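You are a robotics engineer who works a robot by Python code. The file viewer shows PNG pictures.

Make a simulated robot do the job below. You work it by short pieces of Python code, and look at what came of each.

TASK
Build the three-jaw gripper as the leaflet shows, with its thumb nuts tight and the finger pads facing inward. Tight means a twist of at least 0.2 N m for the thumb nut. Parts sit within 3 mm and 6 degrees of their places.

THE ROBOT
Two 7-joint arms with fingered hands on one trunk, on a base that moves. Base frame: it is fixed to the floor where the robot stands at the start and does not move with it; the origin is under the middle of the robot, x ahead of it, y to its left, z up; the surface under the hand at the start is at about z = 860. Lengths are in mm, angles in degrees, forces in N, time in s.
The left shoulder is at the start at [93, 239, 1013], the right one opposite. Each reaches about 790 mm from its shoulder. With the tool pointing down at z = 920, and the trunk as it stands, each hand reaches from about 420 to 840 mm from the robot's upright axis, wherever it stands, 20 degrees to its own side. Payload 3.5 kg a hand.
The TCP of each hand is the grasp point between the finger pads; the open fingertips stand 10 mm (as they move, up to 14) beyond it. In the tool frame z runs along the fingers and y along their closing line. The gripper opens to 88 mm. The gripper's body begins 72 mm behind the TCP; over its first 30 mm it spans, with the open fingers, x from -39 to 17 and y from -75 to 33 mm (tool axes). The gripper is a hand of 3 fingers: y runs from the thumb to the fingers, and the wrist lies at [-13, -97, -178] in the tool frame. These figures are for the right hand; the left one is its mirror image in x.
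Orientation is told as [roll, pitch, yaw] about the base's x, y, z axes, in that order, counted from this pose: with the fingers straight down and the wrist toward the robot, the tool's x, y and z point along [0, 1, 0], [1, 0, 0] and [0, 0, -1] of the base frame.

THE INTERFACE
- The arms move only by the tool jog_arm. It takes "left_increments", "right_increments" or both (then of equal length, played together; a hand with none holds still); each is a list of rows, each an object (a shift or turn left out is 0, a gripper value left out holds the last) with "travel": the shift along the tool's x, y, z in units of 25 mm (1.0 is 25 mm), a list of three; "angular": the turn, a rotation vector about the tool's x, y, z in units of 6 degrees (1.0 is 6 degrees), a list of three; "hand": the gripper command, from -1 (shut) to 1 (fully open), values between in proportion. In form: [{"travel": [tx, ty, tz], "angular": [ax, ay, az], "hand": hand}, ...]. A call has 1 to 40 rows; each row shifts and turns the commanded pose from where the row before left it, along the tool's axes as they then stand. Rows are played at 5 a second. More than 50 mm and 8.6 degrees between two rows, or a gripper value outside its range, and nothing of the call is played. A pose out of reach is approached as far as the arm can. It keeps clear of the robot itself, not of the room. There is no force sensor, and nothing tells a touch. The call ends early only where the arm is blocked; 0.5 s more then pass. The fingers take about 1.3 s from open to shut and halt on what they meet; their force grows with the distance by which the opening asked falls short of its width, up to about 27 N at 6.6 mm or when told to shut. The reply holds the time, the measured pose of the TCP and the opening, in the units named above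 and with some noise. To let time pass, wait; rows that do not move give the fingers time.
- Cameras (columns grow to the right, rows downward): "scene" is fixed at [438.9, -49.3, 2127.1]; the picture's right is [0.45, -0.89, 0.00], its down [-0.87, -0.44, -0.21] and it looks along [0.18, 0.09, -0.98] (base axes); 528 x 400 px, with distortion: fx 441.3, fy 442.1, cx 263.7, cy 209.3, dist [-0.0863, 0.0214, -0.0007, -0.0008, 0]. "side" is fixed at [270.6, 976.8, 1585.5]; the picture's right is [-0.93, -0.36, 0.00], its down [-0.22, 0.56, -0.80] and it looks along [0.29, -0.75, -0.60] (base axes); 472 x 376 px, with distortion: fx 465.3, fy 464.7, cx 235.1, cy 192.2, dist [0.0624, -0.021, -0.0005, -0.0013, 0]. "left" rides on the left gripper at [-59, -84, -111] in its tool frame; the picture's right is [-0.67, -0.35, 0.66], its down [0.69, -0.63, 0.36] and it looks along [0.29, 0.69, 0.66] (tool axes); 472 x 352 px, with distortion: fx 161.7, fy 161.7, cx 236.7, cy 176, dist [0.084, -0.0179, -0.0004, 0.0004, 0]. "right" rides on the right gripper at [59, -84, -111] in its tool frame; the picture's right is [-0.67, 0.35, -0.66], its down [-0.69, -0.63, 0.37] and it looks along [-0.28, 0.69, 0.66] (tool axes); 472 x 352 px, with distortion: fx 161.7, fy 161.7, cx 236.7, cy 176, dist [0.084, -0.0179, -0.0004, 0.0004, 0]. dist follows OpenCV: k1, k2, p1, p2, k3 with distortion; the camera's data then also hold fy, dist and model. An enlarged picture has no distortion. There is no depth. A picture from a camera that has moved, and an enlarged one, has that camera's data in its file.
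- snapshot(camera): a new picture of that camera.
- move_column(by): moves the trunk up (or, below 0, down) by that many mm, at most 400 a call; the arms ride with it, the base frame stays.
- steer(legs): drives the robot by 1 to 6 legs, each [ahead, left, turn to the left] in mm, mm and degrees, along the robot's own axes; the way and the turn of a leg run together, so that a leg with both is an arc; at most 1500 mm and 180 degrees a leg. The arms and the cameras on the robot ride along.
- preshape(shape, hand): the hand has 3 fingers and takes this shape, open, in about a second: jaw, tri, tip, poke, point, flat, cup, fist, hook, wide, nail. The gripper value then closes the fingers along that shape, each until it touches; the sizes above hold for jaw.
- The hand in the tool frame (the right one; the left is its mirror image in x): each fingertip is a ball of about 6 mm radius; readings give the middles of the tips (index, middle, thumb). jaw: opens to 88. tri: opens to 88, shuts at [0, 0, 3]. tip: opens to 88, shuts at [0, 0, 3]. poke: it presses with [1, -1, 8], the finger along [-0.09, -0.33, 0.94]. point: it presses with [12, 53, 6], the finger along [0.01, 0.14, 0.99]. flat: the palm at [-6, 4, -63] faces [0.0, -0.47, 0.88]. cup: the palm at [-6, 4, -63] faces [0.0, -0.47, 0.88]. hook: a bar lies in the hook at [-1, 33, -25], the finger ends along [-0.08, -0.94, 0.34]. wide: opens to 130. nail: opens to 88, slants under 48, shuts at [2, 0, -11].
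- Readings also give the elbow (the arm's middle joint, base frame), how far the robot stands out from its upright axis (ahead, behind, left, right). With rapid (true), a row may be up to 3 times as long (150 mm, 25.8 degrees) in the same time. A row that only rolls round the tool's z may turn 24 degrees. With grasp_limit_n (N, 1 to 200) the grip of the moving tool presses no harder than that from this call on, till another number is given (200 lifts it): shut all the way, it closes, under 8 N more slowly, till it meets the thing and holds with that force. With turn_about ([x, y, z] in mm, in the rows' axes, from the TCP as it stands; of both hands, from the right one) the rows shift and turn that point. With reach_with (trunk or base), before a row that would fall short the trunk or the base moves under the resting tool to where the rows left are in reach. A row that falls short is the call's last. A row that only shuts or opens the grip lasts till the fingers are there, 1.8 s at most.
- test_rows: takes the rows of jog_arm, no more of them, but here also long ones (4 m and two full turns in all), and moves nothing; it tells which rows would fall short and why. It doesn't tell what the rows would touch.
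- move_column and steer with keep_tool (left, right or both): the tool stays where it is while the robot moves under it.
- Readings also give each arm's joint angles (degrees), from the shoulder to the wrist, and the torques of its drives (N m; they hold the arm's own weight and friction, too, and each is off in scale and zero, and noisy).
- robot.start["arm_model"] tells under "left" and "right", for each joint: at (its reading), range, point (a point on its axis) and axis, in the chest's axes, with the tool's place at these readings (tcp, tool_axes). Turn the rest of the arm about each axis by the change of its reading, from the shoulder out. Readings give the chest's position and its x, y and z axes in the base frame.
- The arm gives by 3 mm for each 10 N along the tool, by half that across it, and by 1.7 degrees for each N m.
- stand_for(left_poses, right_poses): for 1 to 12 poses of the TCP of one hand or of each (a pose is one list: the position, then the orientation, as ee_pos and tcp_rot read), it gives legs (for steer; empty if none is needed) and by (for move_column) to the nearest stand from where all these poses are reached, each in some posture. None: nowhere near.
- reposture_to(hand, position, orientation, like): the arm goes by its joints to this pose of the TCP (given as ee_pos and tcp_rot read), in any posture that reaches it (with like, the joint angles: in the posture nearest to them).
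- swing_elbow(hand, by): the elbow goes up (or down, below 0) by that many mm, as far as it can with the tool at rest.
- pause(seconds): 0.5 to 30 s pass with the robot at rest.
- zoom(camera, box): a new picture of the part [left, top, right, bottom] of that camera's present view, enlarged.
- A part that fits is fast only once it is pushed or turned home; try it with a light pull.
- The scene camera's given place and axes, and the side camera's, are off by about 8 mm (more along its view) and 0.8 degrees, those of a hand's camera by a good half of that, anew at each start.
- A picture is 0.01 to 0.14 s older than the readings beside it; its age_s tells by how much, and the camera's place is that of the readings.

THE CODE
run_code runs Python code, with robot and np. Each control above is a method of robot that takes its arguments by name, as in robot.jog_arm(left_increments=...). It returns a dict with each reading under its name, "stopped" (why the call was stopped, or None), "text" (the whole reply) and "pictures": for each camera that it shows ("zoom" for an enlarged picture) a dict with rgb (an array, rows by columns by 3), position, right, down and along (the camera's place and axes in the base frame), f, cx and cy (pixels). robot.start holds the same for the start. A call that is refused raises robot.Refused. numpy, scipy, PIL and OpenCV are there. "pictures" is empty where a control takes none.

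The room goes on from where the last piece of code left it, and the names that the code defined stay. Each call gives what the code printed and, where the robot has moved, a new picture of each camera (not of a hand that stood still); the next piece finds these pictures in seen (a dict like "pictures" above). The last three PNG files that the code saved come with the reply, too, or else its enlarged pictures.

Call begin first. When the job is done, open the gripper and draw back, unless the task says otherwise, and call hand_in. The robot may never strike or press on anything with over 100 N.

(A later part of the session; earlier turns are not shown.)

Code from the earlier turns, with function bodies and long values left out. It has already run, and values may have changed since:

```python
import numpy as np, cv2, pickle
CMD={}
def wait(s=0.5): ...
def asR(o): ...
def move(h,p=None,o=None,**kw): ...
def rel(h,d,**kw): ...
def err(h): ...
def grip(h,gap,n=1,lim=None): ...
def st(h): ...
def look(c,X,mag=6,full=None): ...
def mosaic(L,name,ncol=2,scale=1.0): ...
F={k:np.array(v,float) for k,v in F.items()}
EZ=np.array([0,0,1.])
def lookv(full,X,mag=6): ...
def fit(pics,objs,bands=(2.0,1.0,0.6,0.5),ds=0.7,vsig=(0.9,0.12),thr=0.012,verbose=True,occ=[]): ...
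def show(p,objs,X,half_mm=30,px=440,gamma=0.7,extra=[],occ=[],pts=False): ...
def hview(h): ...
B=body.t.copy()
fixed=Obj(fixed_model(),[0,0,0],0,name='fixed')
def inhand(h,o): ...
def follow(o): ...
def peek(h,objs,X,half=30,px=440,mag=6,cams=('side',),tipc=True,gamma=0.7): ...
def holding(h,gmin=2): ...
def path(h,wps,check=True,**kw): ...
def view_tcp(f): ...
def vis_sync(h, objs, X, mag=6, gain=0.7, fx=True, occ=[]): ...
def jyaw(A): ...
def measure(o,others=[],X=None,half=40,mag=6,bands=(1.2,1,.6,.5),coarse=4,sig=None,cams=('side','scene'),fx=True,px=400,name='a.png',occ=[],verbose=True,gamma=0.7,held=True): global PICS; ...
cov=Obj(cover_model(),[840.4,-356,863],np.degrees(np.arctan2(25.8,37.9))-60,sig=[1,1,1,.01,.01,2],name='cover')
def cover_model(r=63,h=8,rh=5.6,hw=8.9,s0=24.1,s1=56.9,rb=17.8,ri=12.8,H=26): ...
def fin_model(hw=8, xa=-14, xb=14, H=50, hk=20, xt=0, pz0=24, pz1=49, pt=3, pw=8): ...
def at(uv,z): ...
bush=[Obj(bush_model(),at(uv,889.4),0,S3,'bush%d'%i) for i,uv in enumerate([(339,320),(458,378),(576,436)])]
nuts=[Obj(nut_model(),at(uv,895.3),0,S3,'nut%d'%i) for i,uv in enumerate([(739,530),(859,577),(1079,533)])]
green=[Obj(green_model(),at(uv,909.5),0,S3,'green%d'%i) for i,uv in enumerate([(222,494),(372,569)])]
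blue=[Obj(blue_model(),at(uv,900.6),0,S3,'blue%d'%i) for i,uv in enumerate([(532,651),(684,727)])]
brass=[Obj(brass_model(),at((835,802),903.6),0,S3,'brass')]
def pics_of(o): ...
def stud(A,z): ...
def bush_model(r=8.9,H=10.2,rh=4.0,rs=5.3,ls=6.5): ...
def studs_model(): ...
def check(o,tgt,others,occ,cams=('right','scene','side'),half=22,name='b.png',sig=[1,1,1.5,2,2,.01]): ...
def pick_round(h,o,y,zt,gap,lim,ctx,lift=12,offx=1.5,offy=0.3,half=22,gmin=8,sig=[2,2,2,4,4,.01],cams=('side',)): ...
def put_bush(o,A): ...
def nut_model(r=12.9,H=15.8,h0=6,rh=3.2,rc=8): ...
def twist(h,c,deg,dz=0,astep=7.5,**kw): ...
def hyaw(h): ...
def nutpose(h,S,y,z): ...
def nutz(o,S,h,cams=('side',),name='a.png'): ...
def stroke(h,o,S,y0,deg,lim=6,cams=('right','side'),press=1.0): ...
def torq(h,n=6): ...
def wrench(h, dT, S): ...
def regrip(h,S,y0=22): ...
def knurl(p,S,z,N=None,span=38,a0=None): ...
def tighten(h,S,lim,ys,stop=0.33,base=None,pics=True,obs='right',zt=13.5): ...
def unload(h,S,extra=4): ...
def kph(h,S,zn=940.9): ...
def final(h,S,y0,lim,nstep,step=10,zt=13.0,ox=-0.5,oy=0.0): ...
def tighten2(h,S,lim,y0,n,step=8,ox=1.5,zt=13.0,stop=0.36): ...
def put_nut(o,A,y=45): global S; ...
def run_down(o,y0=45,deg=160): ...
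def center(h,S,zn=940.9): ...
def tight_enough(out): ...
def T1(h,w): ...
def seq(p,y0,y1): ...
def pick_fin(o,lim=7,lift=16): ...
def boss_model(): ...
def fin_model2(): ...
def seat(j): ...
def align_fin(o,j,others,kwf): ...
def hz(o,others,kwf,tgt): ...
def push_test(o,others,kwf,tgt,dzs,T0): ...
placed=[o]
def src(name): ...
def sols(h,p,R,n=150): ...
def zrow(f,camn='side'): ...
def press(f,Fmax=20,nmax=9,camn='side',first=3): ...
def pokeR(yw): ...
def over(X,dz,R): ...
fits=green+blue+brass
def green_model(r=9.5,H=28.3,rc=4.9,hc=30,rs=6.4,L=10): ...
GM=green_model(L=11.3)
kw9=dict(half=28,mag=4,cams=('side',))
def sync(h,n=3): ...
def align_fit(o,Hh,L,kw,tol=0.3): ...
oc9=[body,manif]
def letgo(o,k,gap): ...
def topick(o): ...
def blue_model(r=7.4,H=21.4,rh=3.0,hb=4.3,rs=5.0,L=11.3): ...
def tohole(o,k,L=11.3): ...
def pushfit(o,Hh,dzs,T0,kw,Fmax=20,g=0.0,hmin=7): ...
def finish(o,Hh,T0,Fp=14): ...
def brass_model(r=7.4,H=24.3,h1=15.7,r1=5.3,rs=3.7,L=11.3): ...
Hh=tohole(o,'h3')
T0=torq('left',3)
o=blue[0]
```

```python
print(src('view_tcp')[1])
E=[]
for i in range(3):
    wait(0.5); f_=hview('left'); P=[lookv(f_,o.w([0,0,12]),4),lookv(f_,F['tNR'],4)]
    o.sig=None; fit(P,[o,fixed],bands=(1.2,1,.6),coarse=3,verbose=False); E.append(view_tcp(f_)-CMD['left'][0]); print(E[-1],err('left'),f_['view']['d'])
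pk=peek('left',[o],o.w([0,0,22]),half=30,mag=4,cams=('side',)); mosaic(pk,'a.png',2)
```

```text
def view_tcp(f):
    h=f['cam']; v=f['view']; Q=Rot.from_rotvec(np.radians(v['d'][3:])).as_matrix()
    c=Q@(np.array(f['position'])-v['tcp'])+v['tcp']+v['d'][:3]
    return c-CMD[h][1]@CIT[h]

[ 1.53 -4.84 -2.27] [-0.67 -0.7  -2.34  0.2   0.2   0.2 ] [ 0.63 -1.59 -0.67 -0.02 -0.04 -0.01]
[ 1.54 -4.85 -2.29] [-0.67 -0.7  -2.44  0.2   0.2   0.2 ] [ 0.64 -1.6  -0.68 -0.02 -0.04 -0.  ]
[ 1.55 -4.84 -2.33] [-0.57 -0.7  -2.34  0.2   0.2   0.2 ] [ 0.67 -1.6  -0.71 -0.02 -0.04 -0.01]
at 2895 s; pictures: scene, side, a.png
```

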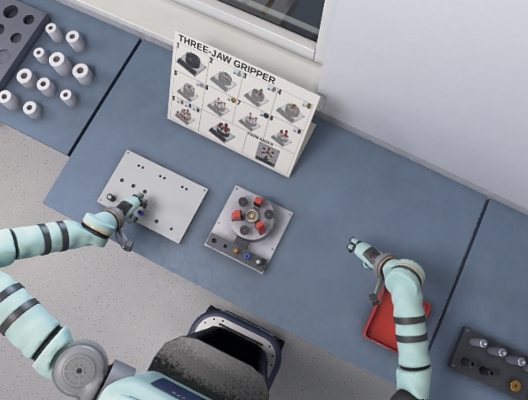

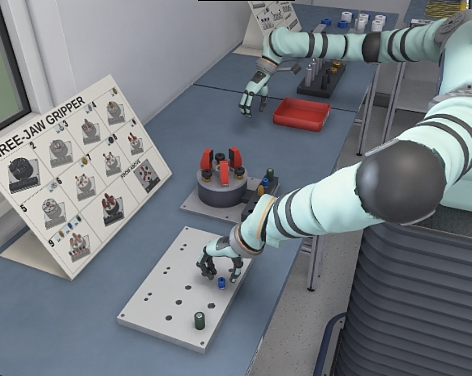

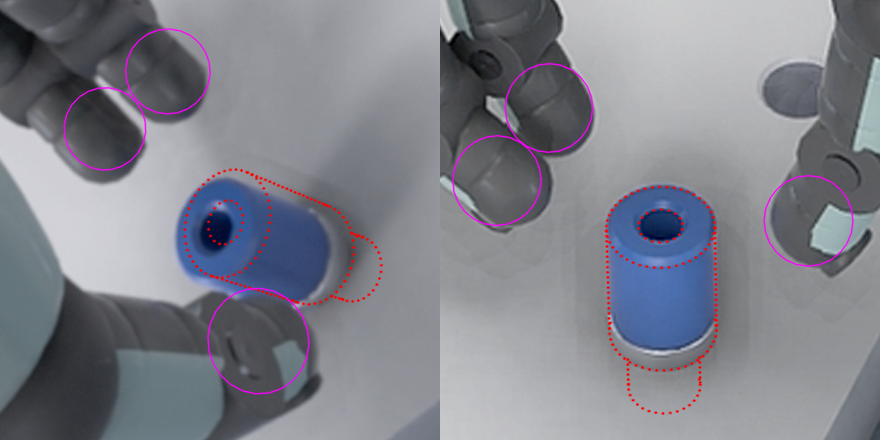

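```python
CMD['left']=(CMD['left'][0]+0.75*np.mean(E,0),CMD['left'][1])
def pick2(o,zt,lim=6,lift=20,gmin=4,half=24):
    h='left'; G=o.t+zt*EZ-asR(0)@np.array([1.5,0.3,0])
    move(h,G+12*EZ,0,step=4)
    vis_sync(h,fits,o.w([0,0,zt-4]),gain=0.7,mag=4)
    move(h,G,0,step=4); z0=o.t[2]
    grip(h,0,lim=lim); wait(0.7); st(h); inhand(h,o)
    rel(h,[0,0,lift],step=3); follow(o); o.sig=[2,2,2,4,4,.01]
    measure(o,fx=False,half=half,cams=('side',),name='c.png',px=300); print('hp',o.hp,'lifted',o.t[2]-z0); holding(h,gmin)
    assert abs(o.t[2]-z0-lift)<3.5
pick2(o,18.6)
Hh=tohole(o,'h2')
```

```text
green0 []
   blue0 [('left', '148/224')]
   fixed [('left', '31/32')]
   view d [ 0.59 -0.48 -0.08  0.06 -0.02 -0.  ]
   true-cmd [ 0.82 -0.38 -0.25] reading-cmd [-1.07  2.5   1.26  0.2   0.2   0.2 ]
left pos [515.  396.9 898.4] rpy [0.2 0.2 0.2] err [-2.17  1.8   0.46  0.2   0.2   0.2 ] gap 4.8 tips [[-5.3, 11.3, 3.9], [8.9, 8.4, 4.4], [0.1, -11.1, 4.0]] q [83, 96, -119, 121, 30, -33, 99]
   blue0 [('left', '167/223'), ('side', '172/229')]
   blue0 t=[515.96 398.07 900.19] yaw=-0.00 lean=[-3.02 -0.08] sd [0.23 0.52 0.61 0.2  0.18 0.01]
   view d [ 0.7   0.04 -0.18  0.03 -0.02  0.  ]
hp [ 2.98 -1.35 17.73] lifted 20.855908373549596
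resync left [ 5.08  2.25 -1.66  0.28 -0.32  0.39] 3
left pos [539.8 128.4 957.1] rpy [-0.1  3.2  0.4] err [ 0.36 -0.47  2.59 -0.02  0.18  0.02] gap 4.5 tips [[-4.8, 9.8, 4.3], [8.5, 9.1, 2.9], [0.6, -11.6, 2.2]] q [100, 56, -108, 128, 68, -76, 131]
[ 1.91 -2.35 42.16] [ 1.21 -0.7 ] [ 0.66  0.59 17.49]
at 2911 s; pictures: scene, left, side, c.png, a.png
```

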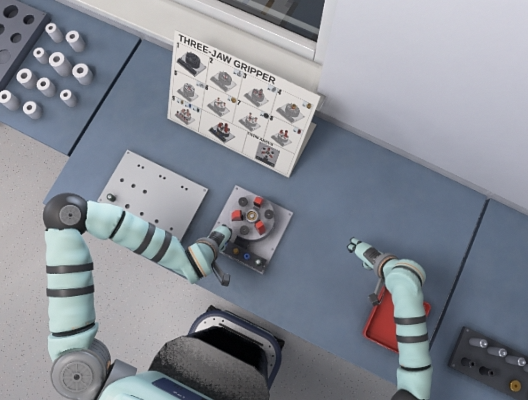

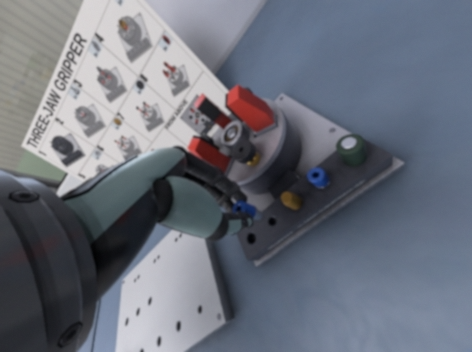

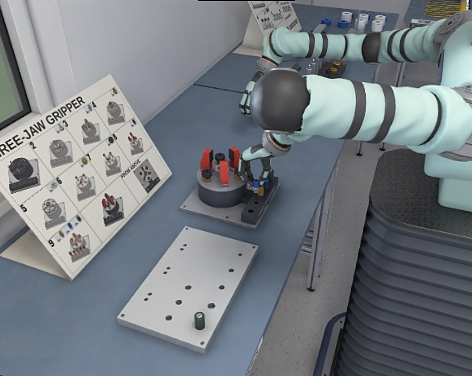

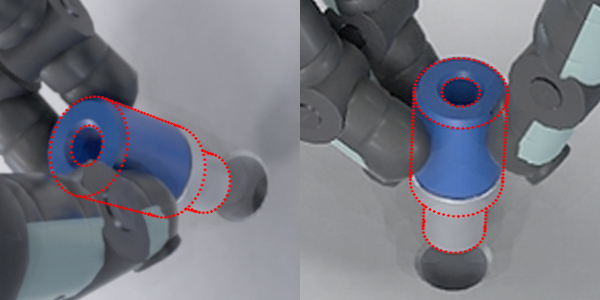

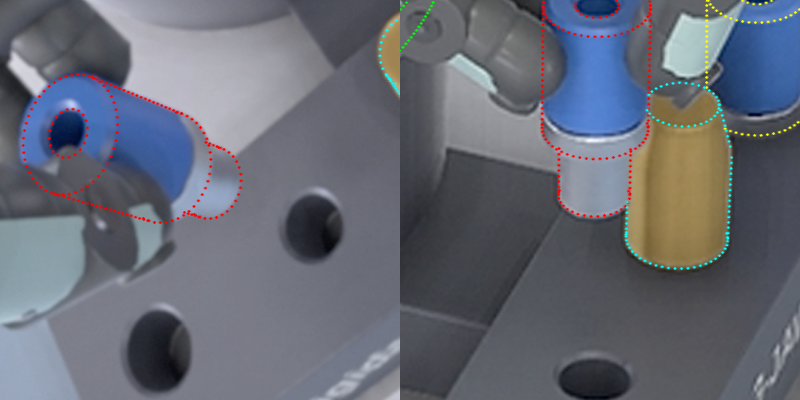

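```python
align_fit(o,Hh,11.3,kw9,tol=0.35); st('left')
T0=torq('left',3)
pushfit(o,Hh,[-1.5]*6,T0,dict(kw9,name='b.png'),Fmax=4.0,g=0.25); st('left')
```

```text
[-0.43 -0.43 20.14] [ 1.45 -0.44]
[ 0.22 -0.18 15.31] [-1.05  0.93]
  spigot off [-0.16  0.63  1.53] lean [-1.08  1.03] gap 4.7
  spigot off [-0.16 -0.01  1.62] lean [-1.13  0.93] gap 4.7
left pos [536.5 131.5 926.9] rpy [-1.5  0.6  0.4] err [-0.37 -0.23  1.62 -0.26  0.23  0.05] gap 4.7 tips [[-4.8, 9.8, 4.3], [9.2, 6.8, 3.4], [0.1, -10.9, 2.9]] q [94, 55, -110, 128, 57, -77, 136]
  dz -1.5 F [ 0.  0. -0.] off [-0.26 -1.19 11.96] lean [-0.67  1.  ] hp [-0.51  0.03 16.99] h 18.9 gap 4.7
  dz -1.5 F [-0.5  0.  -0.3] off [-0.08 -0.78 10.51] lean [-1.33  1.58] hp [-0.25  0.11 16.93] h 17.8 gap 5.5
  dz -1.5 F [-0.6 -0.1 -1.4] off [-0.31 -0.45  9.91] lean [-2.45  2.55] hp [ 0.04 -0.22 16.02] h 17.5 gap 5.5
  dz -1.5 F [ 0.5 -0.3 -3. ] off [ 0.16 -0.17  9.15] lean [0.21 3.14] hp [ 0.43  0.04 15.27] h 18.0 gap 5.6
  dz -1.5 F [-0.4  0.  -3.4] off [-0.11 -0.86  8.31] lean [-1.29  0.9 ] hp [-0.06 -0.17 14.63] h 17.7 gap 6.4
  dz -1.5 F [-0.3 -0.1 -3.1] off [-0.3  -0.78  7.01] lean [-1.68  1.38] hp [-0.06 -0.46 14.43] h 17.4 gap 5.1
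left pos [536.9 132.  919.3] rpy [-1.3  0.3  0.3] err [-0.57  0.58  3.02 -0.06 -0.07 -0.05] gap 5.1 tips [[-4.8, 9.8, 4.3], [10.3, 6.1, 2.7], [0.5, -11.3, 3.2]] q [92, 54, -110, 127, 56, -77, 136]
at 2934 s; pictures: scene, left, side, a.png, b.png
```

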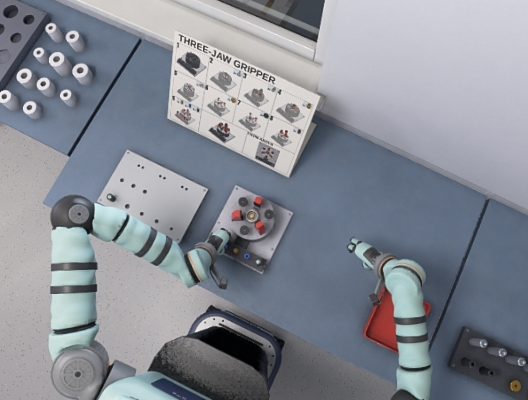

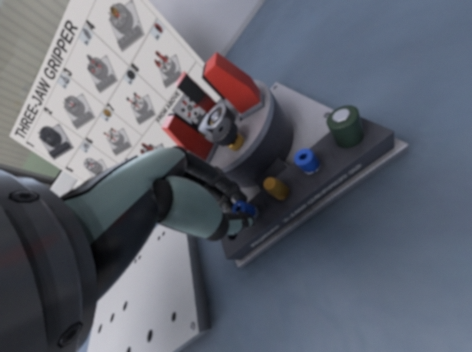

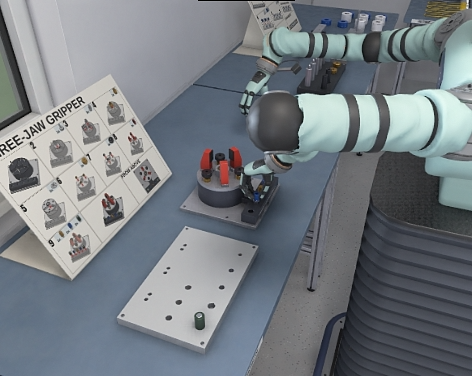

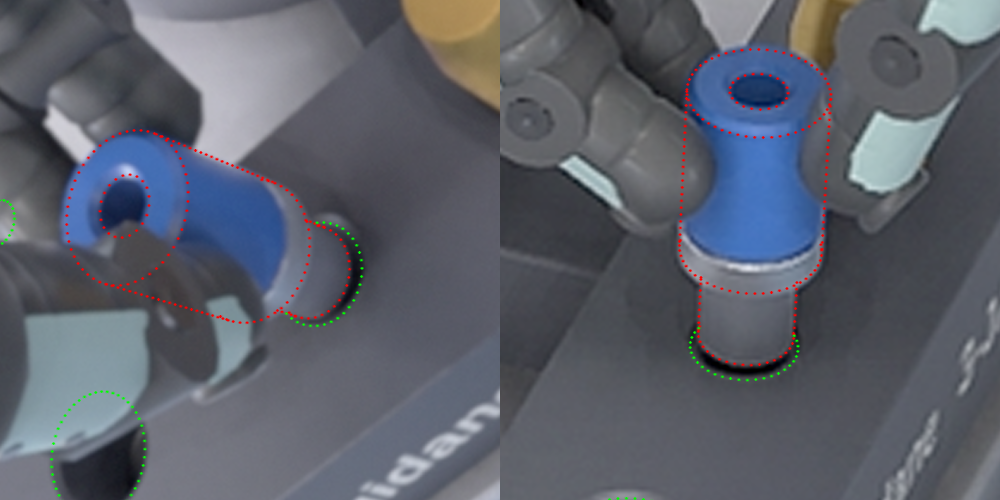

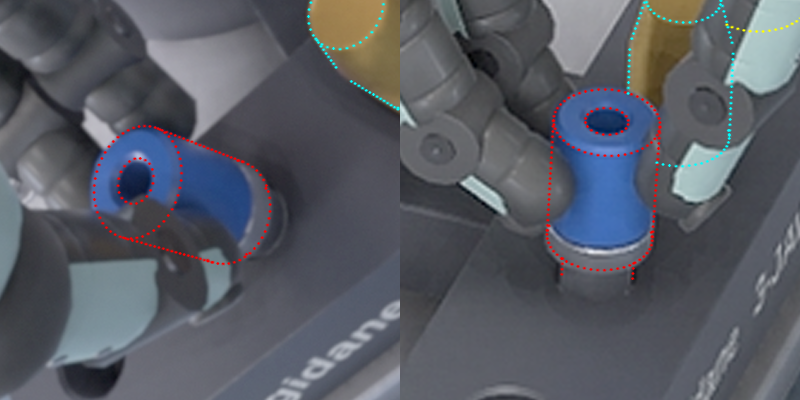

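```python
grip('left',0,lim=12,n=2)
for i in range(9):
    w=pushfit(o,Hh,[-1.5],T0,kw9,g=0.35)
    if o.t[2]-Hh[2]<1.5 or -w[2]>15: break
assert o.t[2]-Hh[2]<1.5
finish(o,Hh,T0); st('left')
```

```text
dz -1.5 F [-0.4 -0.4 -4.8] off [ 0.04 -0.84  6.41] lean [-0.21  0.82] hp [-0.17 -0.35 13.53] h 17.0 gap 4.9
  dz -1.5 F [-0.1 -0.1 -6.8] off [ 0.13 -0.72  5.64] lean [0.45 1.3 ] hp [-0.16 -0.26 12.79] h 16.6 gap 4.1
  dz -1.5 F [-0.2 -0.1 -7.6] off [ 0.17 -0.78  5.46] lean [0.39 0.84] hp [-0.26 -0.15 11.48] h 16.5 gap 4.1
  dz -1.5 F [-0.1 -0.3 -9.4] off [ 0.15 -0.92  4.94] lean [0.31 0.47] hp [-0.5  -0.08 10.5 ] h 15.5 gap 4.2
  dz -1.5 F [ -0.2  -0.9 -11.1] off [-0.02 -1.11  2.4 ] lean [0.29 0.13] hp [-0.81 -0.17 11.55] h 16.3 gap 4.1
  dz -1.5 F [-1.1  0.1 -8.7] off [-0.21 -0.89  1.45] lean [-0.27  0.82] hp [-0.84 -0.34 11.01] h 17.5 gap 4.2
  dz -1.5 F [-1.1 -0.3 -8.9] off [-0.15 -0.98  0.6 ] lean [-0.12  0.05] hp [-1.01 -0.33 10.36] h 15.3 gap 4.2
  dz -1.5 F [ -1.6   0.6 -12.1] off [-0.03 -0.9   0.46] lean [0.28 0.31] hp [-1.08 -0.25  8.99] h 15.6 gap 4.3
  dz -1.5 F [ -0.9  -1.1 -13. ] off [-0.01 -0.92  0.39] lean [0.58 0.2 ] hp [-1.22 -0.23  7.57] h 15.4 gap 4.3
  dz -1.5 F [  1.2  -1.4 -14.8] off [ 0.22 -0.79  0.36] lean [ 0.53 -0.08] hp [-1.22  0.03  6.1 ] h 14.8 gap 4.4
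seated at [ 0.22 -0.79  0.36]
  dz 1.5 F [-2.   1.8 -2.1] off [-0.07 -0.99  0.53] lean [0.85 0.49] hp [-1.26 -0.25 12.64] h 16.0 gap 3.6
  dz 1.5 F [-1.3  0.5 -1.9] off [ 0.04 -0.97  0.54] lean [0.55 0.48] hp [-1.21 -0.14 14.12] h 16.0 gap 4.3
  dz 1.5 F [0.9 1.2 3. ] off [ 0.09 -0.88  0.48] lean [1.33 0.43] hp [-1.08 -0.09 15.68] h 16.2 gap 4.4
  dz 1.5 F [-0.1  0.9  6.2] off [ 0.36 -0.83  0.61] lean [0.87 0.65] hp [-0.99  0.19 17.04] h 17.3 gap 4.3
left pos [537.1 130.8 912.3] rpy [-1.4  0.3  0.2] err [-0.41 -1.58  2.32 -0.16 -0.07 -0.15] gap 4.4 tips [[-4.2, 9.9, 4.0], [9.0, 7.0, 2.3], [-0.8, -10.5, 2.8]] q [92, 54, -110, 126, 55, -77, 137]
at 2968 s; pictures: scene, left, side, a.png
```

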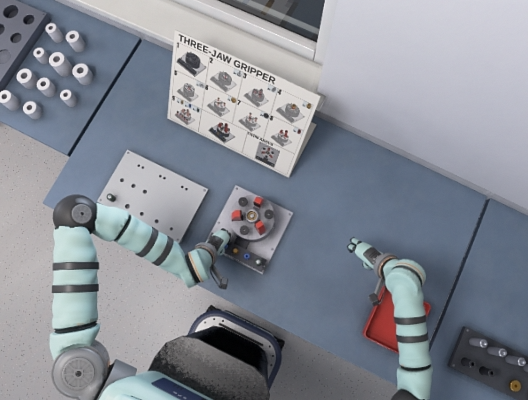

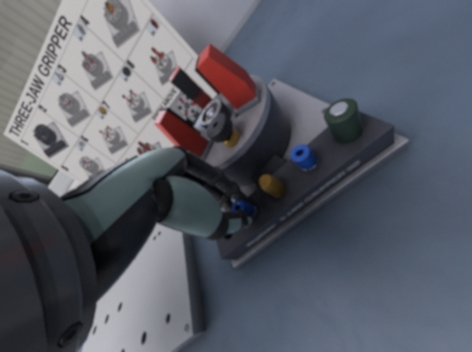

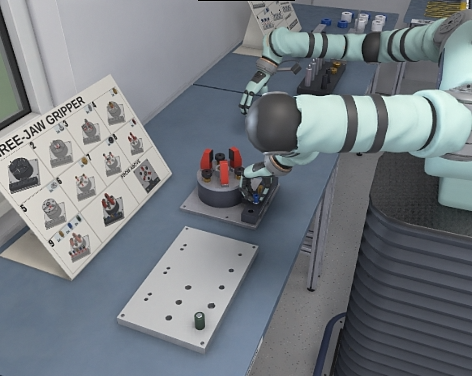

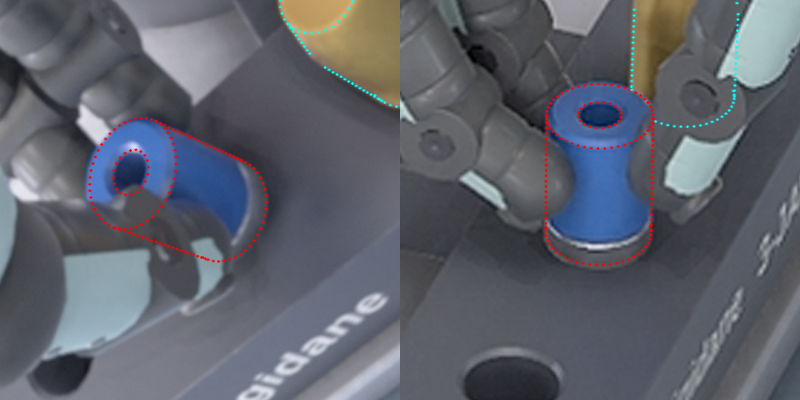

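```python
letgo(o,'h2',22)
o=green[0]; o.zc=8; topick(o)
G=o.t+22*EZ-asR(0)@np.array([1.5,0.3,0]); grip('left',33)
move('left',G+40*EZ,0); sync('left'); move('left',G+20*EZ,0,step=8)
f_=hview('left'); P=[lookv(f_,o.w([0,0,14]),4)]; o.sig=None; fit(P,[o,fixed],bands=(1.2,1,.6),coarse=4,verbose=True); e=view_tcp(f_)-CMD['left'][0]; print(e,err('left'))
mosaic([show(P[0],[o],o.w([0,0,14]),30,450)],'a.png',1)
assert np.linalg.norm(e)<7
CMD['left']=(CMD['left'][0]+0.7*e,CMD['left'][1])
o.m=GM
pick2(o,22,gmin=9,half=28)
```

```text
resync left [-7.57 -0.53  4.8   0.    0.1  -0.3 ] 3
resync left [ 0.4  -0.1  -2.35  0.    0.1  -0.3 ] 3
   green0 [('left', '185/250')]
   fixed [('left', '21/32')]
   view d [ 0.02 -0.73  0.01 -0.02  0.04  0.03]
[ 1.91 -3.16  1.63] [ 0.14  0.07  0.18 -0.2   0.3   0.2 ]
   green0 [('left', '221/286'), ('left', '161/202')]
   fixed [('left', '21/32'), ('left', '18/32')]
   view d [-0.86 -0.9   0.27 -0.02  0.1   0.04]
   true-cmd [-1.14 -0.85  0.99] reading-cmd [-3.06  1.97 -0.52 -0.2   0.3   0.2 ]
left pos [516.8 498.8 901. ] rpy [-0.2  0.3  0.2] err [-1.96  3.87 -0.32 -0.2   0.3   0.2 ] gap 9.4 tips [[-4.4, 14.7, 3.8], [8.9, 9.3, 3.7], [-0.4, -11.1, 2.9]] q [77, 103, -114, 106, 56, -13, 57]
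   green0 [('left', '236/289'), ('side', '225/295')]
   green0 t=[519.94 496.01 899.39] yaw=-0.00 lean=[0.8 0.4] sd [0.23 0.43 0.61 0.14 0.14 0.01]
   view d [-0.22  0.09  0.23 -0.01 -0.    0.  ]
hp [ 1.16  1.07 21.93] lifted 20.07527784371632
at 2993 s; pictures: scene, left, side, a.png, c.png
```

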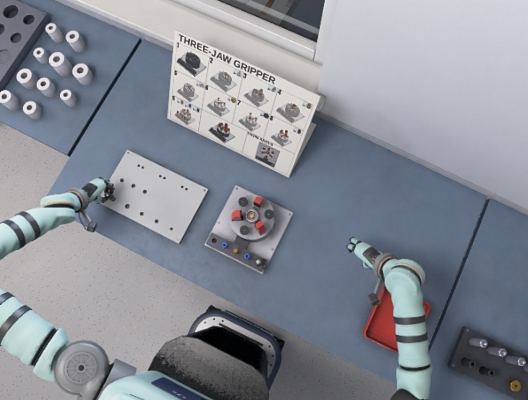

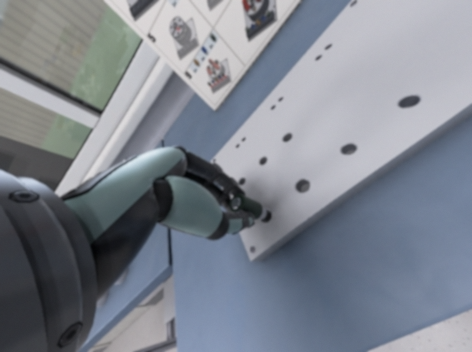

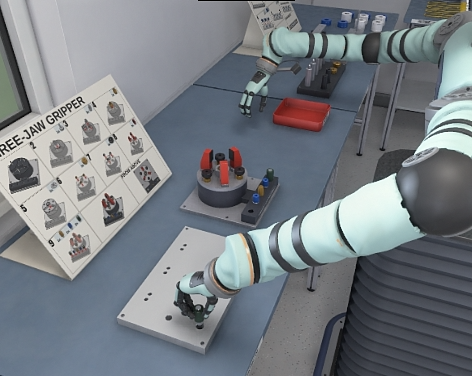

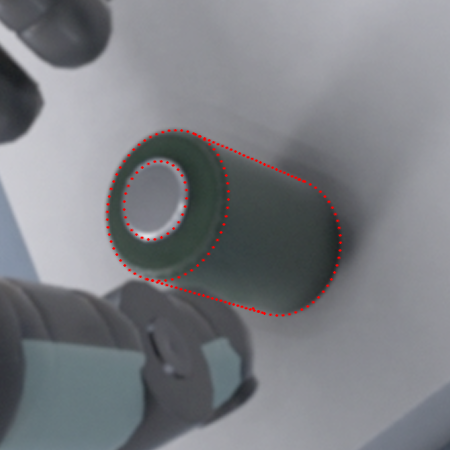

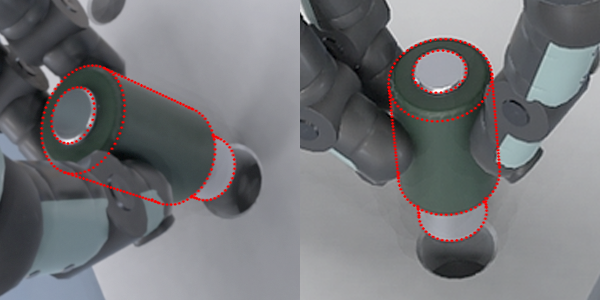

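```python
Hh=tohole(o,'h1')
align_fit(o,Hh,11.3,kw9,tol=0.35); st('left')
```

```text
resync left [ 9.08  3.66 -1.6  -0.5  -0.    0.43] 3
left pos [537.7 163.9 958.6] rpy [ 0.7 -0.8  0.5] err [ 1.47 -1.53 -0.15  0.3   0.    0.08] gap 8.3 tips [[-5.6, 15.6, 3.9], [9.6, 9.0, 3.4], [-0.4, -11.1, 2.9]] q [94, 64, -105, 133, 61, -80, 129]
[ 1.67 -3.54 42.09] [-0.02 -2.41] [-2.35  2.8  21.86]
[-0.04  1.57 21.1 ] [ 0.01 -0.4 ]
[ 0.12 -0.14 14.51] [-0.06  0.04]
  spigot off [-0.14  0.17  1.75] lean [ 0.04 -0.17] gap 8.3
left pos [535.8 169.2 930.3] rpy [-1.9 -0.9  0.4] err [ 1.32  0.58  0.98  0.51 -0.13 -0.06] gap 8.3 tips [[-5.6, 15.6, 3.9], [9.6, 9.0, 3.4], [-0.4, -11.1, 2.9]] q [89, 64, -106, 131, 53, -76, 131]
at 3008 s; pictures: scene, left, side, a.png
```

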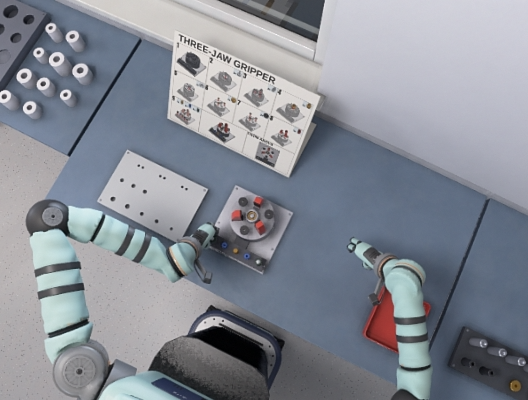

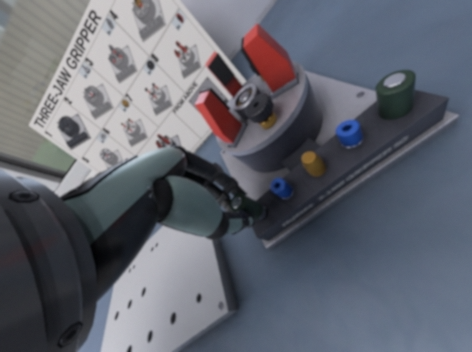

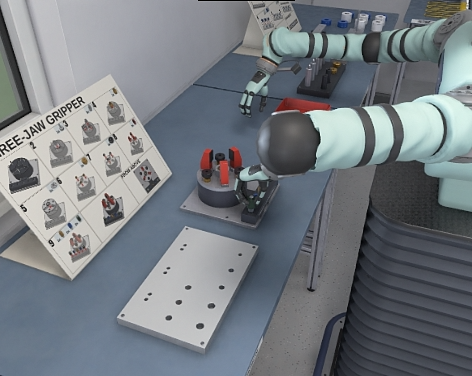

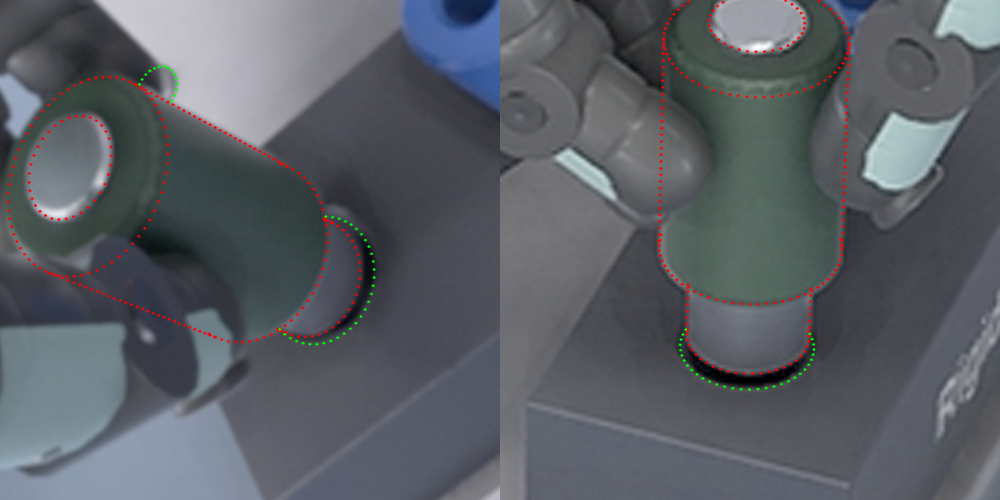

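```python
T0=torq('left',3); rel('left',[0,-0.4,0]); follow(o)
pushfit(o,Hh,[-1.5]*6,T0,kw9,Fmax=4.0,g=0.25)
assert o.t[2]-Hh[2]<9
grip('left',0,lim=13,n=2)
for i in range(10):
    w=pushfit(o,Hh,[-1.5],T0,kw9,g=0.35)
    if o.t[2]-Hh[2]<1.5 or -w[2]>15: break
assert o.t[2]-Hh[2]<1.5
finish(o,Hh,T0); st('left')
```

```text
dz -1.5 F [-0.   0.2  0.1] off [-0.26 -1.05 12.3 ] lean [-0.   -0.36] hp [-1.6   2.6  20.82] h 22.2 gap 8.3
  dz -1.5 F [-0.3  0.1 -0.3] off [-0.77 -0.32 11.71] lean [-0.33 -1.31] hp [-1.1   2.03 19.87] h 21.0 gap 8.4
  dz -1.5 F [-0.4 -0.1 -0.7] off [ 0.18 -0.26 10.3 ] lean [ 0.74 -2.71] hp [-1.08  2.78 19.79] h 21.3 gap 9.0
  dz -1.5 F [ 0.1  0.2 -1.1] off [ 0.34  0.04 10.12] lean [ 1.5  -1.07] hp [-0.95  3.04 18.47] h 20.6 gap 9.1
  dz -1.5 F [ 0.  -0.1 -2.9] off [ 0.15 -0.04  9.28] lean [ 0.77 -0.57] hp [-1.    3.03 17.8 ] h 20.4 gap 10.3
  dz -1.5 F [ 0.  -0.1 -2.7] off [ 0.14 -0.02  7.61] lean [ 0.93 -1.54] hp [-0.91  3.1  17.97] h 20.6 gap 10.3
  dz -1.5 F [-0.4 -0.3 -3.2] off [0.26 0.16 7.19] lean [ 1.43 -0.63] hp [-0.76  3.35 16.9 ] h 20.8 gap 8.4
  dz -1.5 F [-0.6 -0.3 -5.4] off [0.14 0.23 6.19] lean [ 1.39 -0.73] hp [-0.56  3.43 16.39] h 20.4 gap 8.4
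  dz -1.5 F [ 0.5 -0.2 -5.8] off [ 0.36 -1.08  5.46] lean [ 0.54 -0.69] hp [-1.73  3.84 15.68] h 20.0 gap 8.9
  dz -1.5 F [ 0.1 -0.1 -7.5] off [ 0.11 -0.11  5.4 ] lean [ 1.4 -1.9] hp [-1.11  3.77 14.2 ] h 19.7 gap 7.4
  dz -1.5 F [  0.4  -0.8 -10.2] off [0.19 0.02 4.9 ] lean [ 1.21 -1.8 ] hp [-1.06  4.   13.2 ] h 19.9 gap 7.4
  dz -1.5 F [-0.2 -0.4 -8.1] off [ 0.36 -0.29  1.92] lean [ 0.66 -0.94] hp [-1.28  4.3  14.7 ] h 20.2 gap 8.6
  dz -1.5 F [-1.1 -1.  -8.3] off [ 0.39 -0.87  0.57] lean [-0.42 -1.16] hp [-1.89  4.52 14.58] h 20.7 gap 8.6
  dz -1.5 F [ -1.2  -0.8 -10.1] off [ 0.59 -0.79  0.34] lean [-0.28 -0.52] hp [-2.01  4.8  13.32] h 20.6 gap 8.1
  dz -1.5 F [ -0.9  -1.  -12.9] off [ 0.61 -0.83  0.39] lean [-0.28 -0.59] hp [-2.21  4.96 11.78] h 20.1 gap 7.9
  dz -1.5 F [ -0.8  -1.  -15.1] off [ 0.52 -0.81  0.41] lean [-0.2  -0.55] hp [-2.37  5.01 10.27] h 19.7 gap 7.9
seated at [ 0.52 -0.81  0.41]
  dz 1.5 F [-2.4  2.1 -2. ] off [ 0.47 -0.56  0.49] lean [ 0.16 -0.68] hp [-1.82  4.83 17.  ] h 20.4 gap 8.2
  dz 1.5 F [-1.7  1.5  0.7] off [ 0.31 -0.55  0.59] lean [ 0.29 -0.79] hp [-1.75  4.65 18.39] h 20.6 gap 8.2
  dz 1.5 F [-1.8  1.5  4.9] off [ 0.41 -0.59  0.57] lean [-0.15 -0.38] hp [-1.72  4.72 19.92] h 20.7 gap 7.8
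left pos [535.  169.4 915.6] rpy [-2.  -0.9  0.5] err [ 1.92  0.64  2.95  0.41 -0.13  0.04] gap 7.9 tips [[-5.3, 16.6, 4.4], [9.9, 8.7, 3.5], [-0.4, -9.9, 1.8]] q [87, 63, -107, 130, 50, -76, 132]
at 3058 s; pictures: scene, left, side, a.png
```

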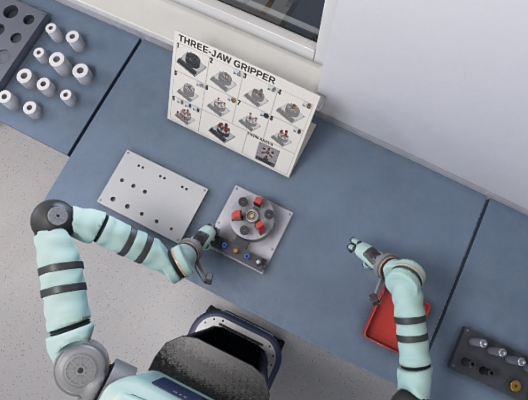

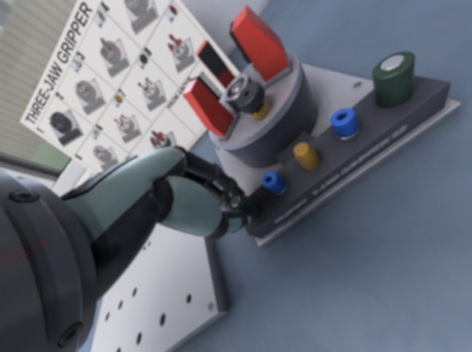

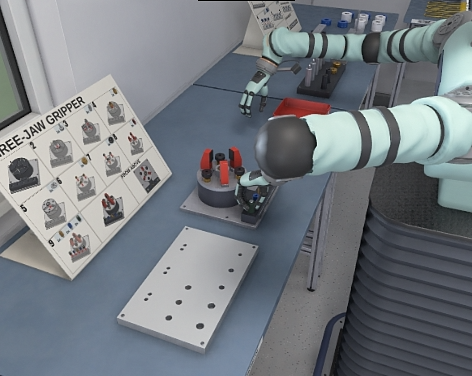

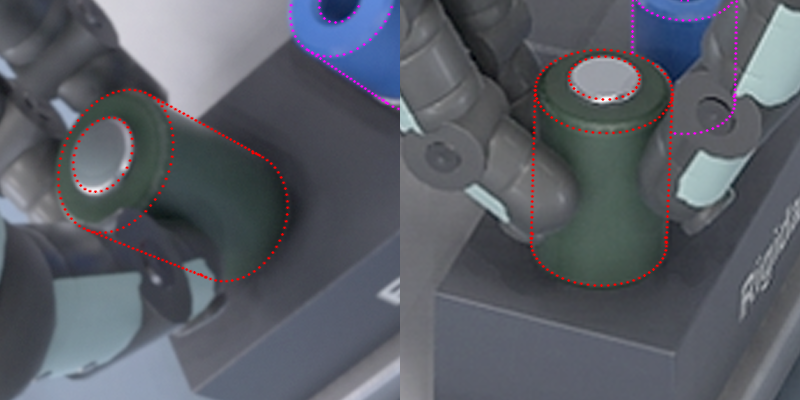

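```python
letgo(o,'h1',30)
path('left',[((520,200,1020),0),((600,330,1060),0)]); sync('left'); st('left')
Xc=np.array([600,96,915.])
ps=look('side',Xc,4); pc=look('scene',Xc,5)
mosaic([show(ps,[],Xc,115,900,gamma=0.8),show(pc,[],Xc,115,900,gamma=0.8)],'a.png',2)
```

```text
resync left [-1.6   1.3   5.27  0.3   0.17 -0.  ] 3
left pos [ 598.4  331.3 1065.3] rpy [ 0.3  0.2 -0. ] err [ 0.    0.    0.03  0.    0.03 -0.  ] gap 30.5 tips [[-4.9, 20.5, 2.4], [8.3, 21.2, 2.7], [1.9, -22.3, 3.2]] q [104, 93, -104, 118, 86, -56, 72]
at 3068 s; pictures: scene, left, side, a.png
```

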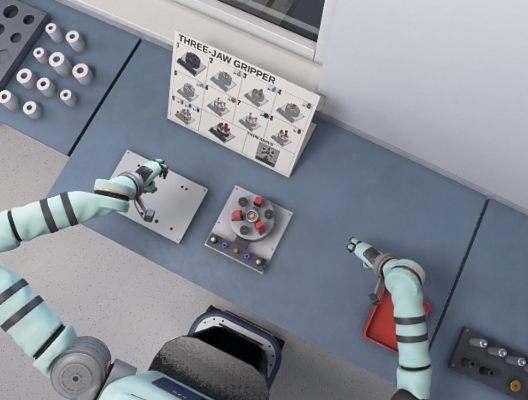

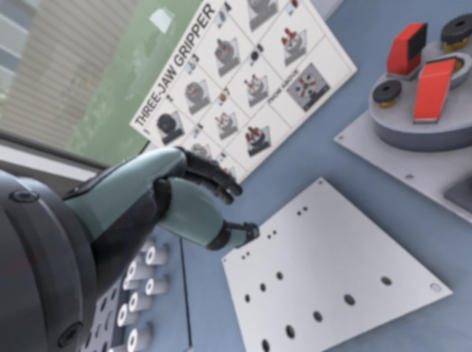

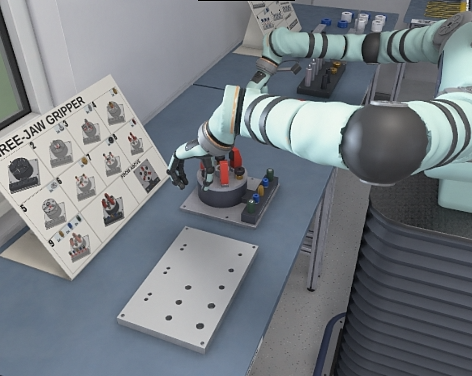

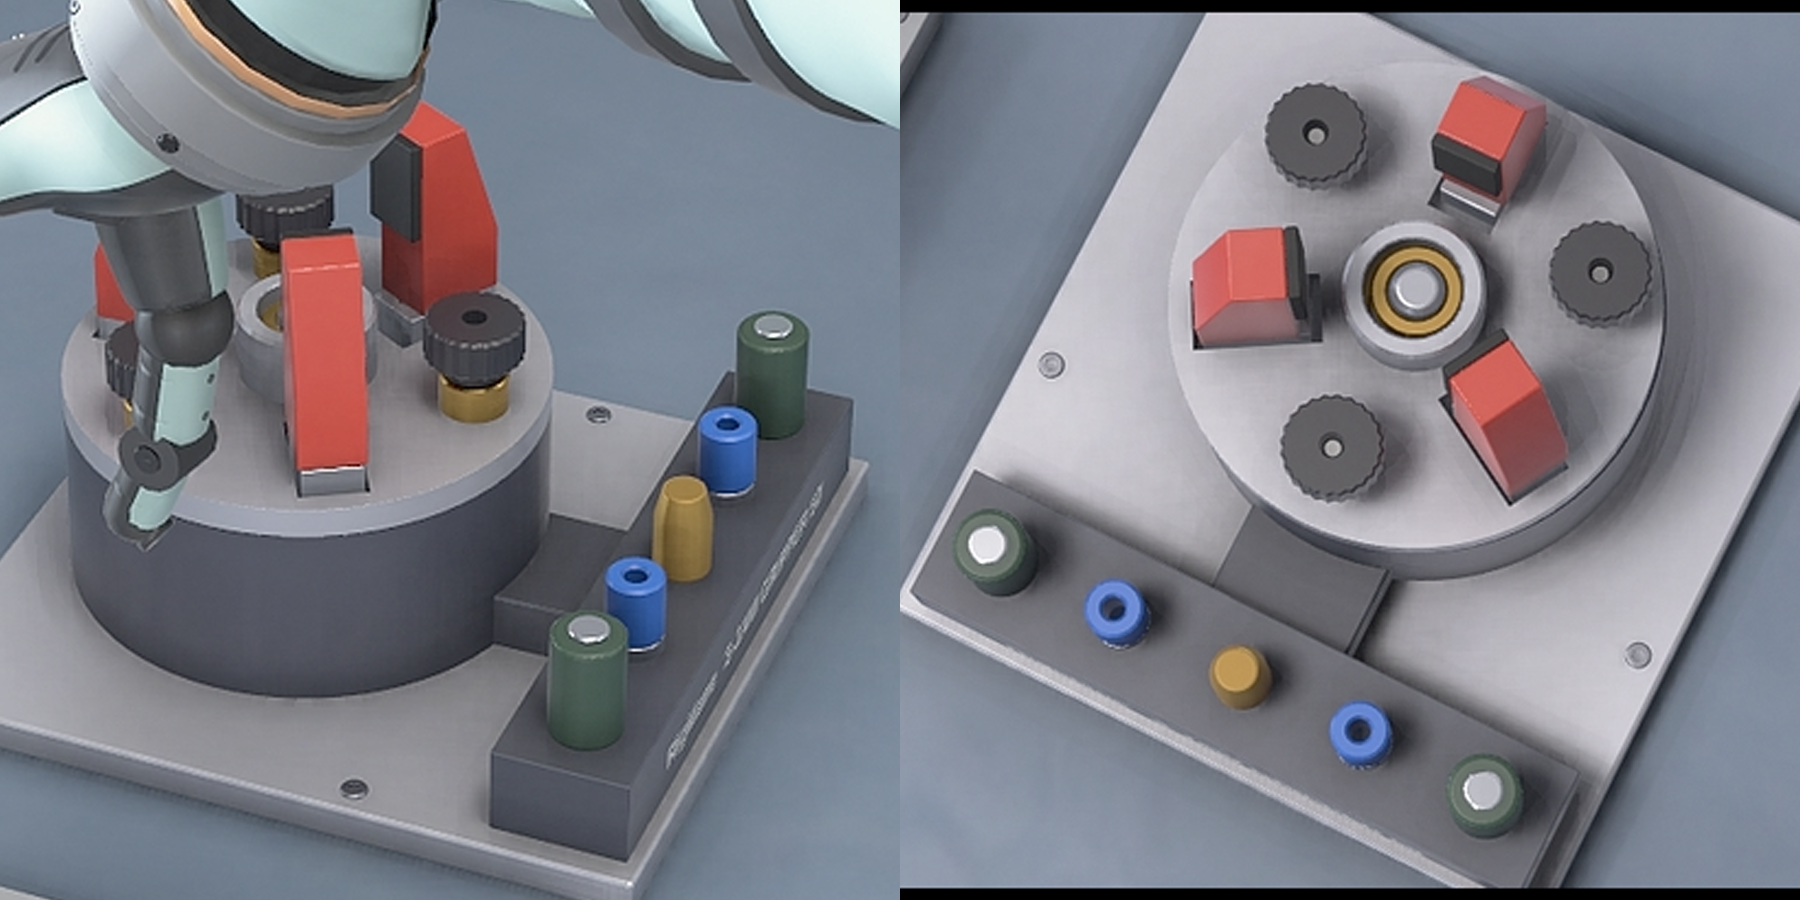

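```python
from PIL import Image
ims=[]
for cam_,box in (('left',[270,55,345,115]),('left',[225,115,290,165]),('scene',[245,135,300,177]),('side',[40,205,125,272])):
    r=robot.zoom(camera=cam_,box=box); ims.append(Image.fromarray(np.array(r['pictures']['zoom']['rgb'],dtype=np.uint8)).resize((800,600),Image.LANCZOS))
W=Image.new('RGB',(1600,1200))
for i,im in enumerate(ims): W.paste(im,((i%2)*800,(i//2)*600))
W.save('a.png')
```

```text
at 3068 s; pictures: a.png
```

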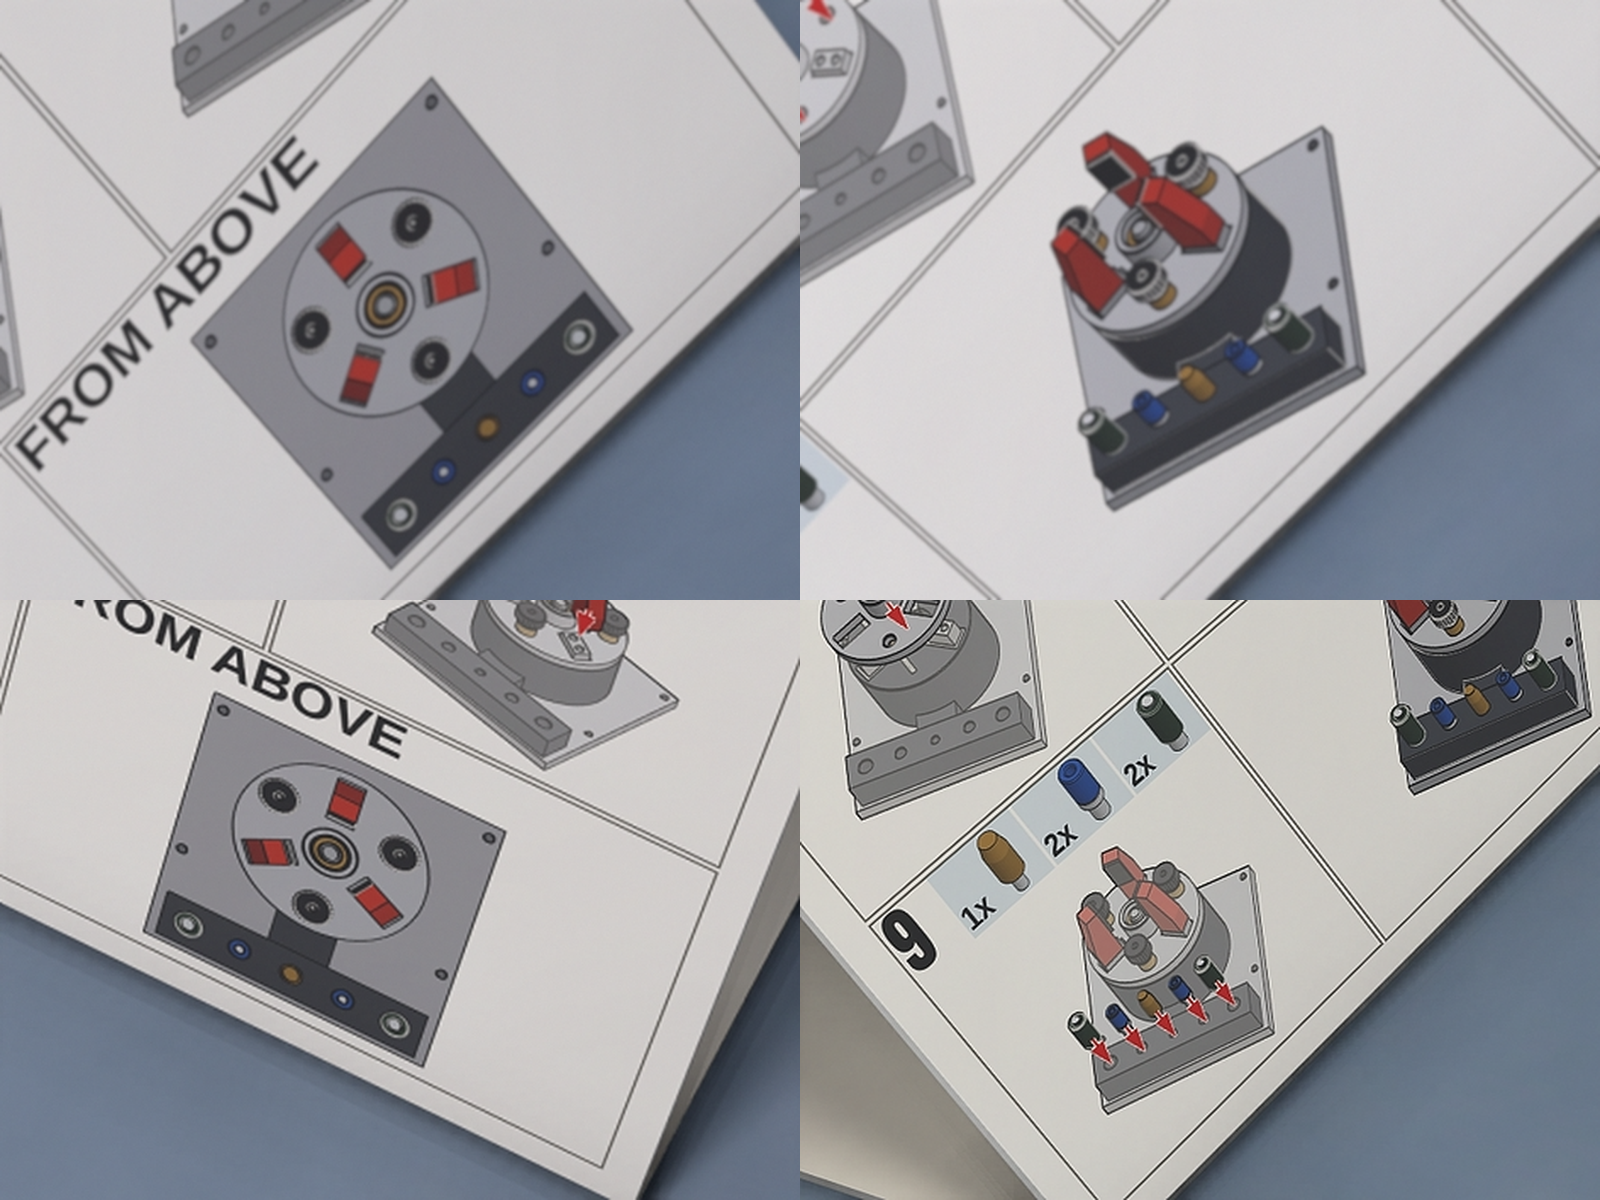

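```python
move('left',[520,540,1080],0); grip('left',85,lim=200)
sync('right'); move('right',[CMD['right'][0][0],CMD['right'][0][1],1040]); move('right',[580,-300,1080],20); grip('right',85,lim=200); wait(3); st('left'); st('right')
allp=[cov]+bush+nuts+placed+green+blue+brass
old={id(q):(q.t.copy(),q.R.copy()) for q in allp}
for q in allp: q.sig=[1,1,1,1,1,1 if q in placed or q is cov else .01]
P=[look(c,X) for c in ('side','scene') for X in ([640,95,945],[537,135,905],[537,55,905])]
fit(P,allp+[fixed],bands=(1.2,1,.6,.5),coarse=2,occ=oc9,verbose=False)
for q in allp:
    q.sig=None; print(q, 'moved',(q.t-old[id(q)][0]).round(1))
for q in placed:
    d=q.t-B; print(q.name,'r %.1f'%np.hypot(*d[:2]),'pad direction off inward by %.1f deg'%((q.yaw()-np.degrees(np.arctan2(-d[1],-d[0]))+180)%360-180))
for q,k in zip([green[0],blue[0],brass[0],blue[1],green[1]],['h1','h2','h3','h4','h5']): print(k,q.name,(q.t-F[k]).round(1))
ps=look('side',Xc,4); pc=look('scene',Xc,5)
mosaic([show(ps,[],Xc+10*EZ,115,900,gamma=0.8),show(pc,[],Xc,115,900,gamma=0.8)],'a.png',2)
```

```text
resync right [ 0.1  -2.13  1.7   0.39 -0.15 -1.31] 3
left pos [ 514.8  537.4 1078. ] rpy [0.3 0.1 0. ] err [-5.2 -2.6 -2.   0.3  0.1 -0. ] gap 80.7 tips [[-4.8, 47.5, 3.0], [9.3, 48.8, 3.7], [-0.3, -48.9, 2.3]] q [103, 120, -109, 105, 115, -50, 14]
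right pos [ 584.4 -300.  1081. ] rpy [-0.3 -0.1 20.2] err [ 4.4   0.    1.   -0.25 -0.2   0.2 ] gap 81.3 tips [[4.8, 47.2, 3.5], [-10.2, 48.2, 3.1], [0.4, -49.1, 1.9]] q [48, 86, -33, 118, 100, -74, 47]
cover t=[639.16  95.89 923.65] yaw=-1.04 lean=[-0.07  0.11] moved [-0.8  0.8  0.4]
bush0 t=[663.13 134.68 930.77] yaw=0.00 lean=[-0.04 -1.37] moved [-0.5 -0.2  0.1]
bush1 t=[595.68  96.71 931.39] yaw=-0.01 lean=[1.25 0.09] moved [1.7 0.1 0.7]
bush2 t=[661.43  54.69 931.06] yaw=-0.00 lean=[-0.25 -0.57] moved [-0.7 -0.3  0.1]
nut0 t=[594.    95.99 943.02] yaw=-0.02 lean=[-2.03 -1.26] moved [0.4 0.3 2.3]
nut1 t=[662.24  54.77 940.64] yaw=0.01 lean=[-1.03  0.78] moved [ 0.2 -0.1 -0.2]
nut2 t=[663.34 134.41 940.65] yaw=0.00 lean=[-0.31  0.51] moved [-0.2  0.2 -0. ]
fin2 t=[617.51  59.32 938.42] yaw=59.85 lean=[0.63 0.44] moved [-1.   0.4  0.7]
fin1 t=[681.27  94.32 938.19] yaw=-179.01 lean=[-0.07  0.59] moved [-0.1  0.9  0.3]
fin0 t=[619.73 131.5  938.7 ] yaw=-60.28 lean=[-0.18  0.62] moved [ 0.2  0.1 -0.1]
green0 t=[537.88 166.7  894.32] yaw=0.40 lean=[-0.45  0.66] moved [-0.2  0.6 -1.1]
green1 t=[535.65  26.75 895.48] yaw=0.02 lean=[0.09 0.88] moved [ 0.1  0.4 -0.4]
blue0 t=[536.87 131.07 899.74] yaw=0.42 lean=[0.25 1.6 ] moved [-0.8  0.1  4.3]
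blue1 t=[536.36  61.84 893.93] yaw=-0.39 lean=[0.87 2.15] moved [ 0.2  0.8 -1.7]
brass t=[536.63  96.45 896.88] yaw=-0.10 lean=[-0.12  0.27] moved [-0.2  0.4  1.6]
fin2 r 42.0 pad direction off inward by 1.6 deg
fin1 r 41.6 pad direction off inward by 2.0 deg
fin0 r 41.5 pad direction off inward by 1.1 deg
h1 green0 [ 0.2  0.  -0.5]
h2 blue0 [-0.4 -0.7  4.9]
h3 brass [-0.  -0.4  2. ]
h4 blue1 [ 0.2  0.  -0.9]
h5 green1 [-0.  -0.1  0.6]
at 3086 s; pictures: scene, right, left, side, a.png
```

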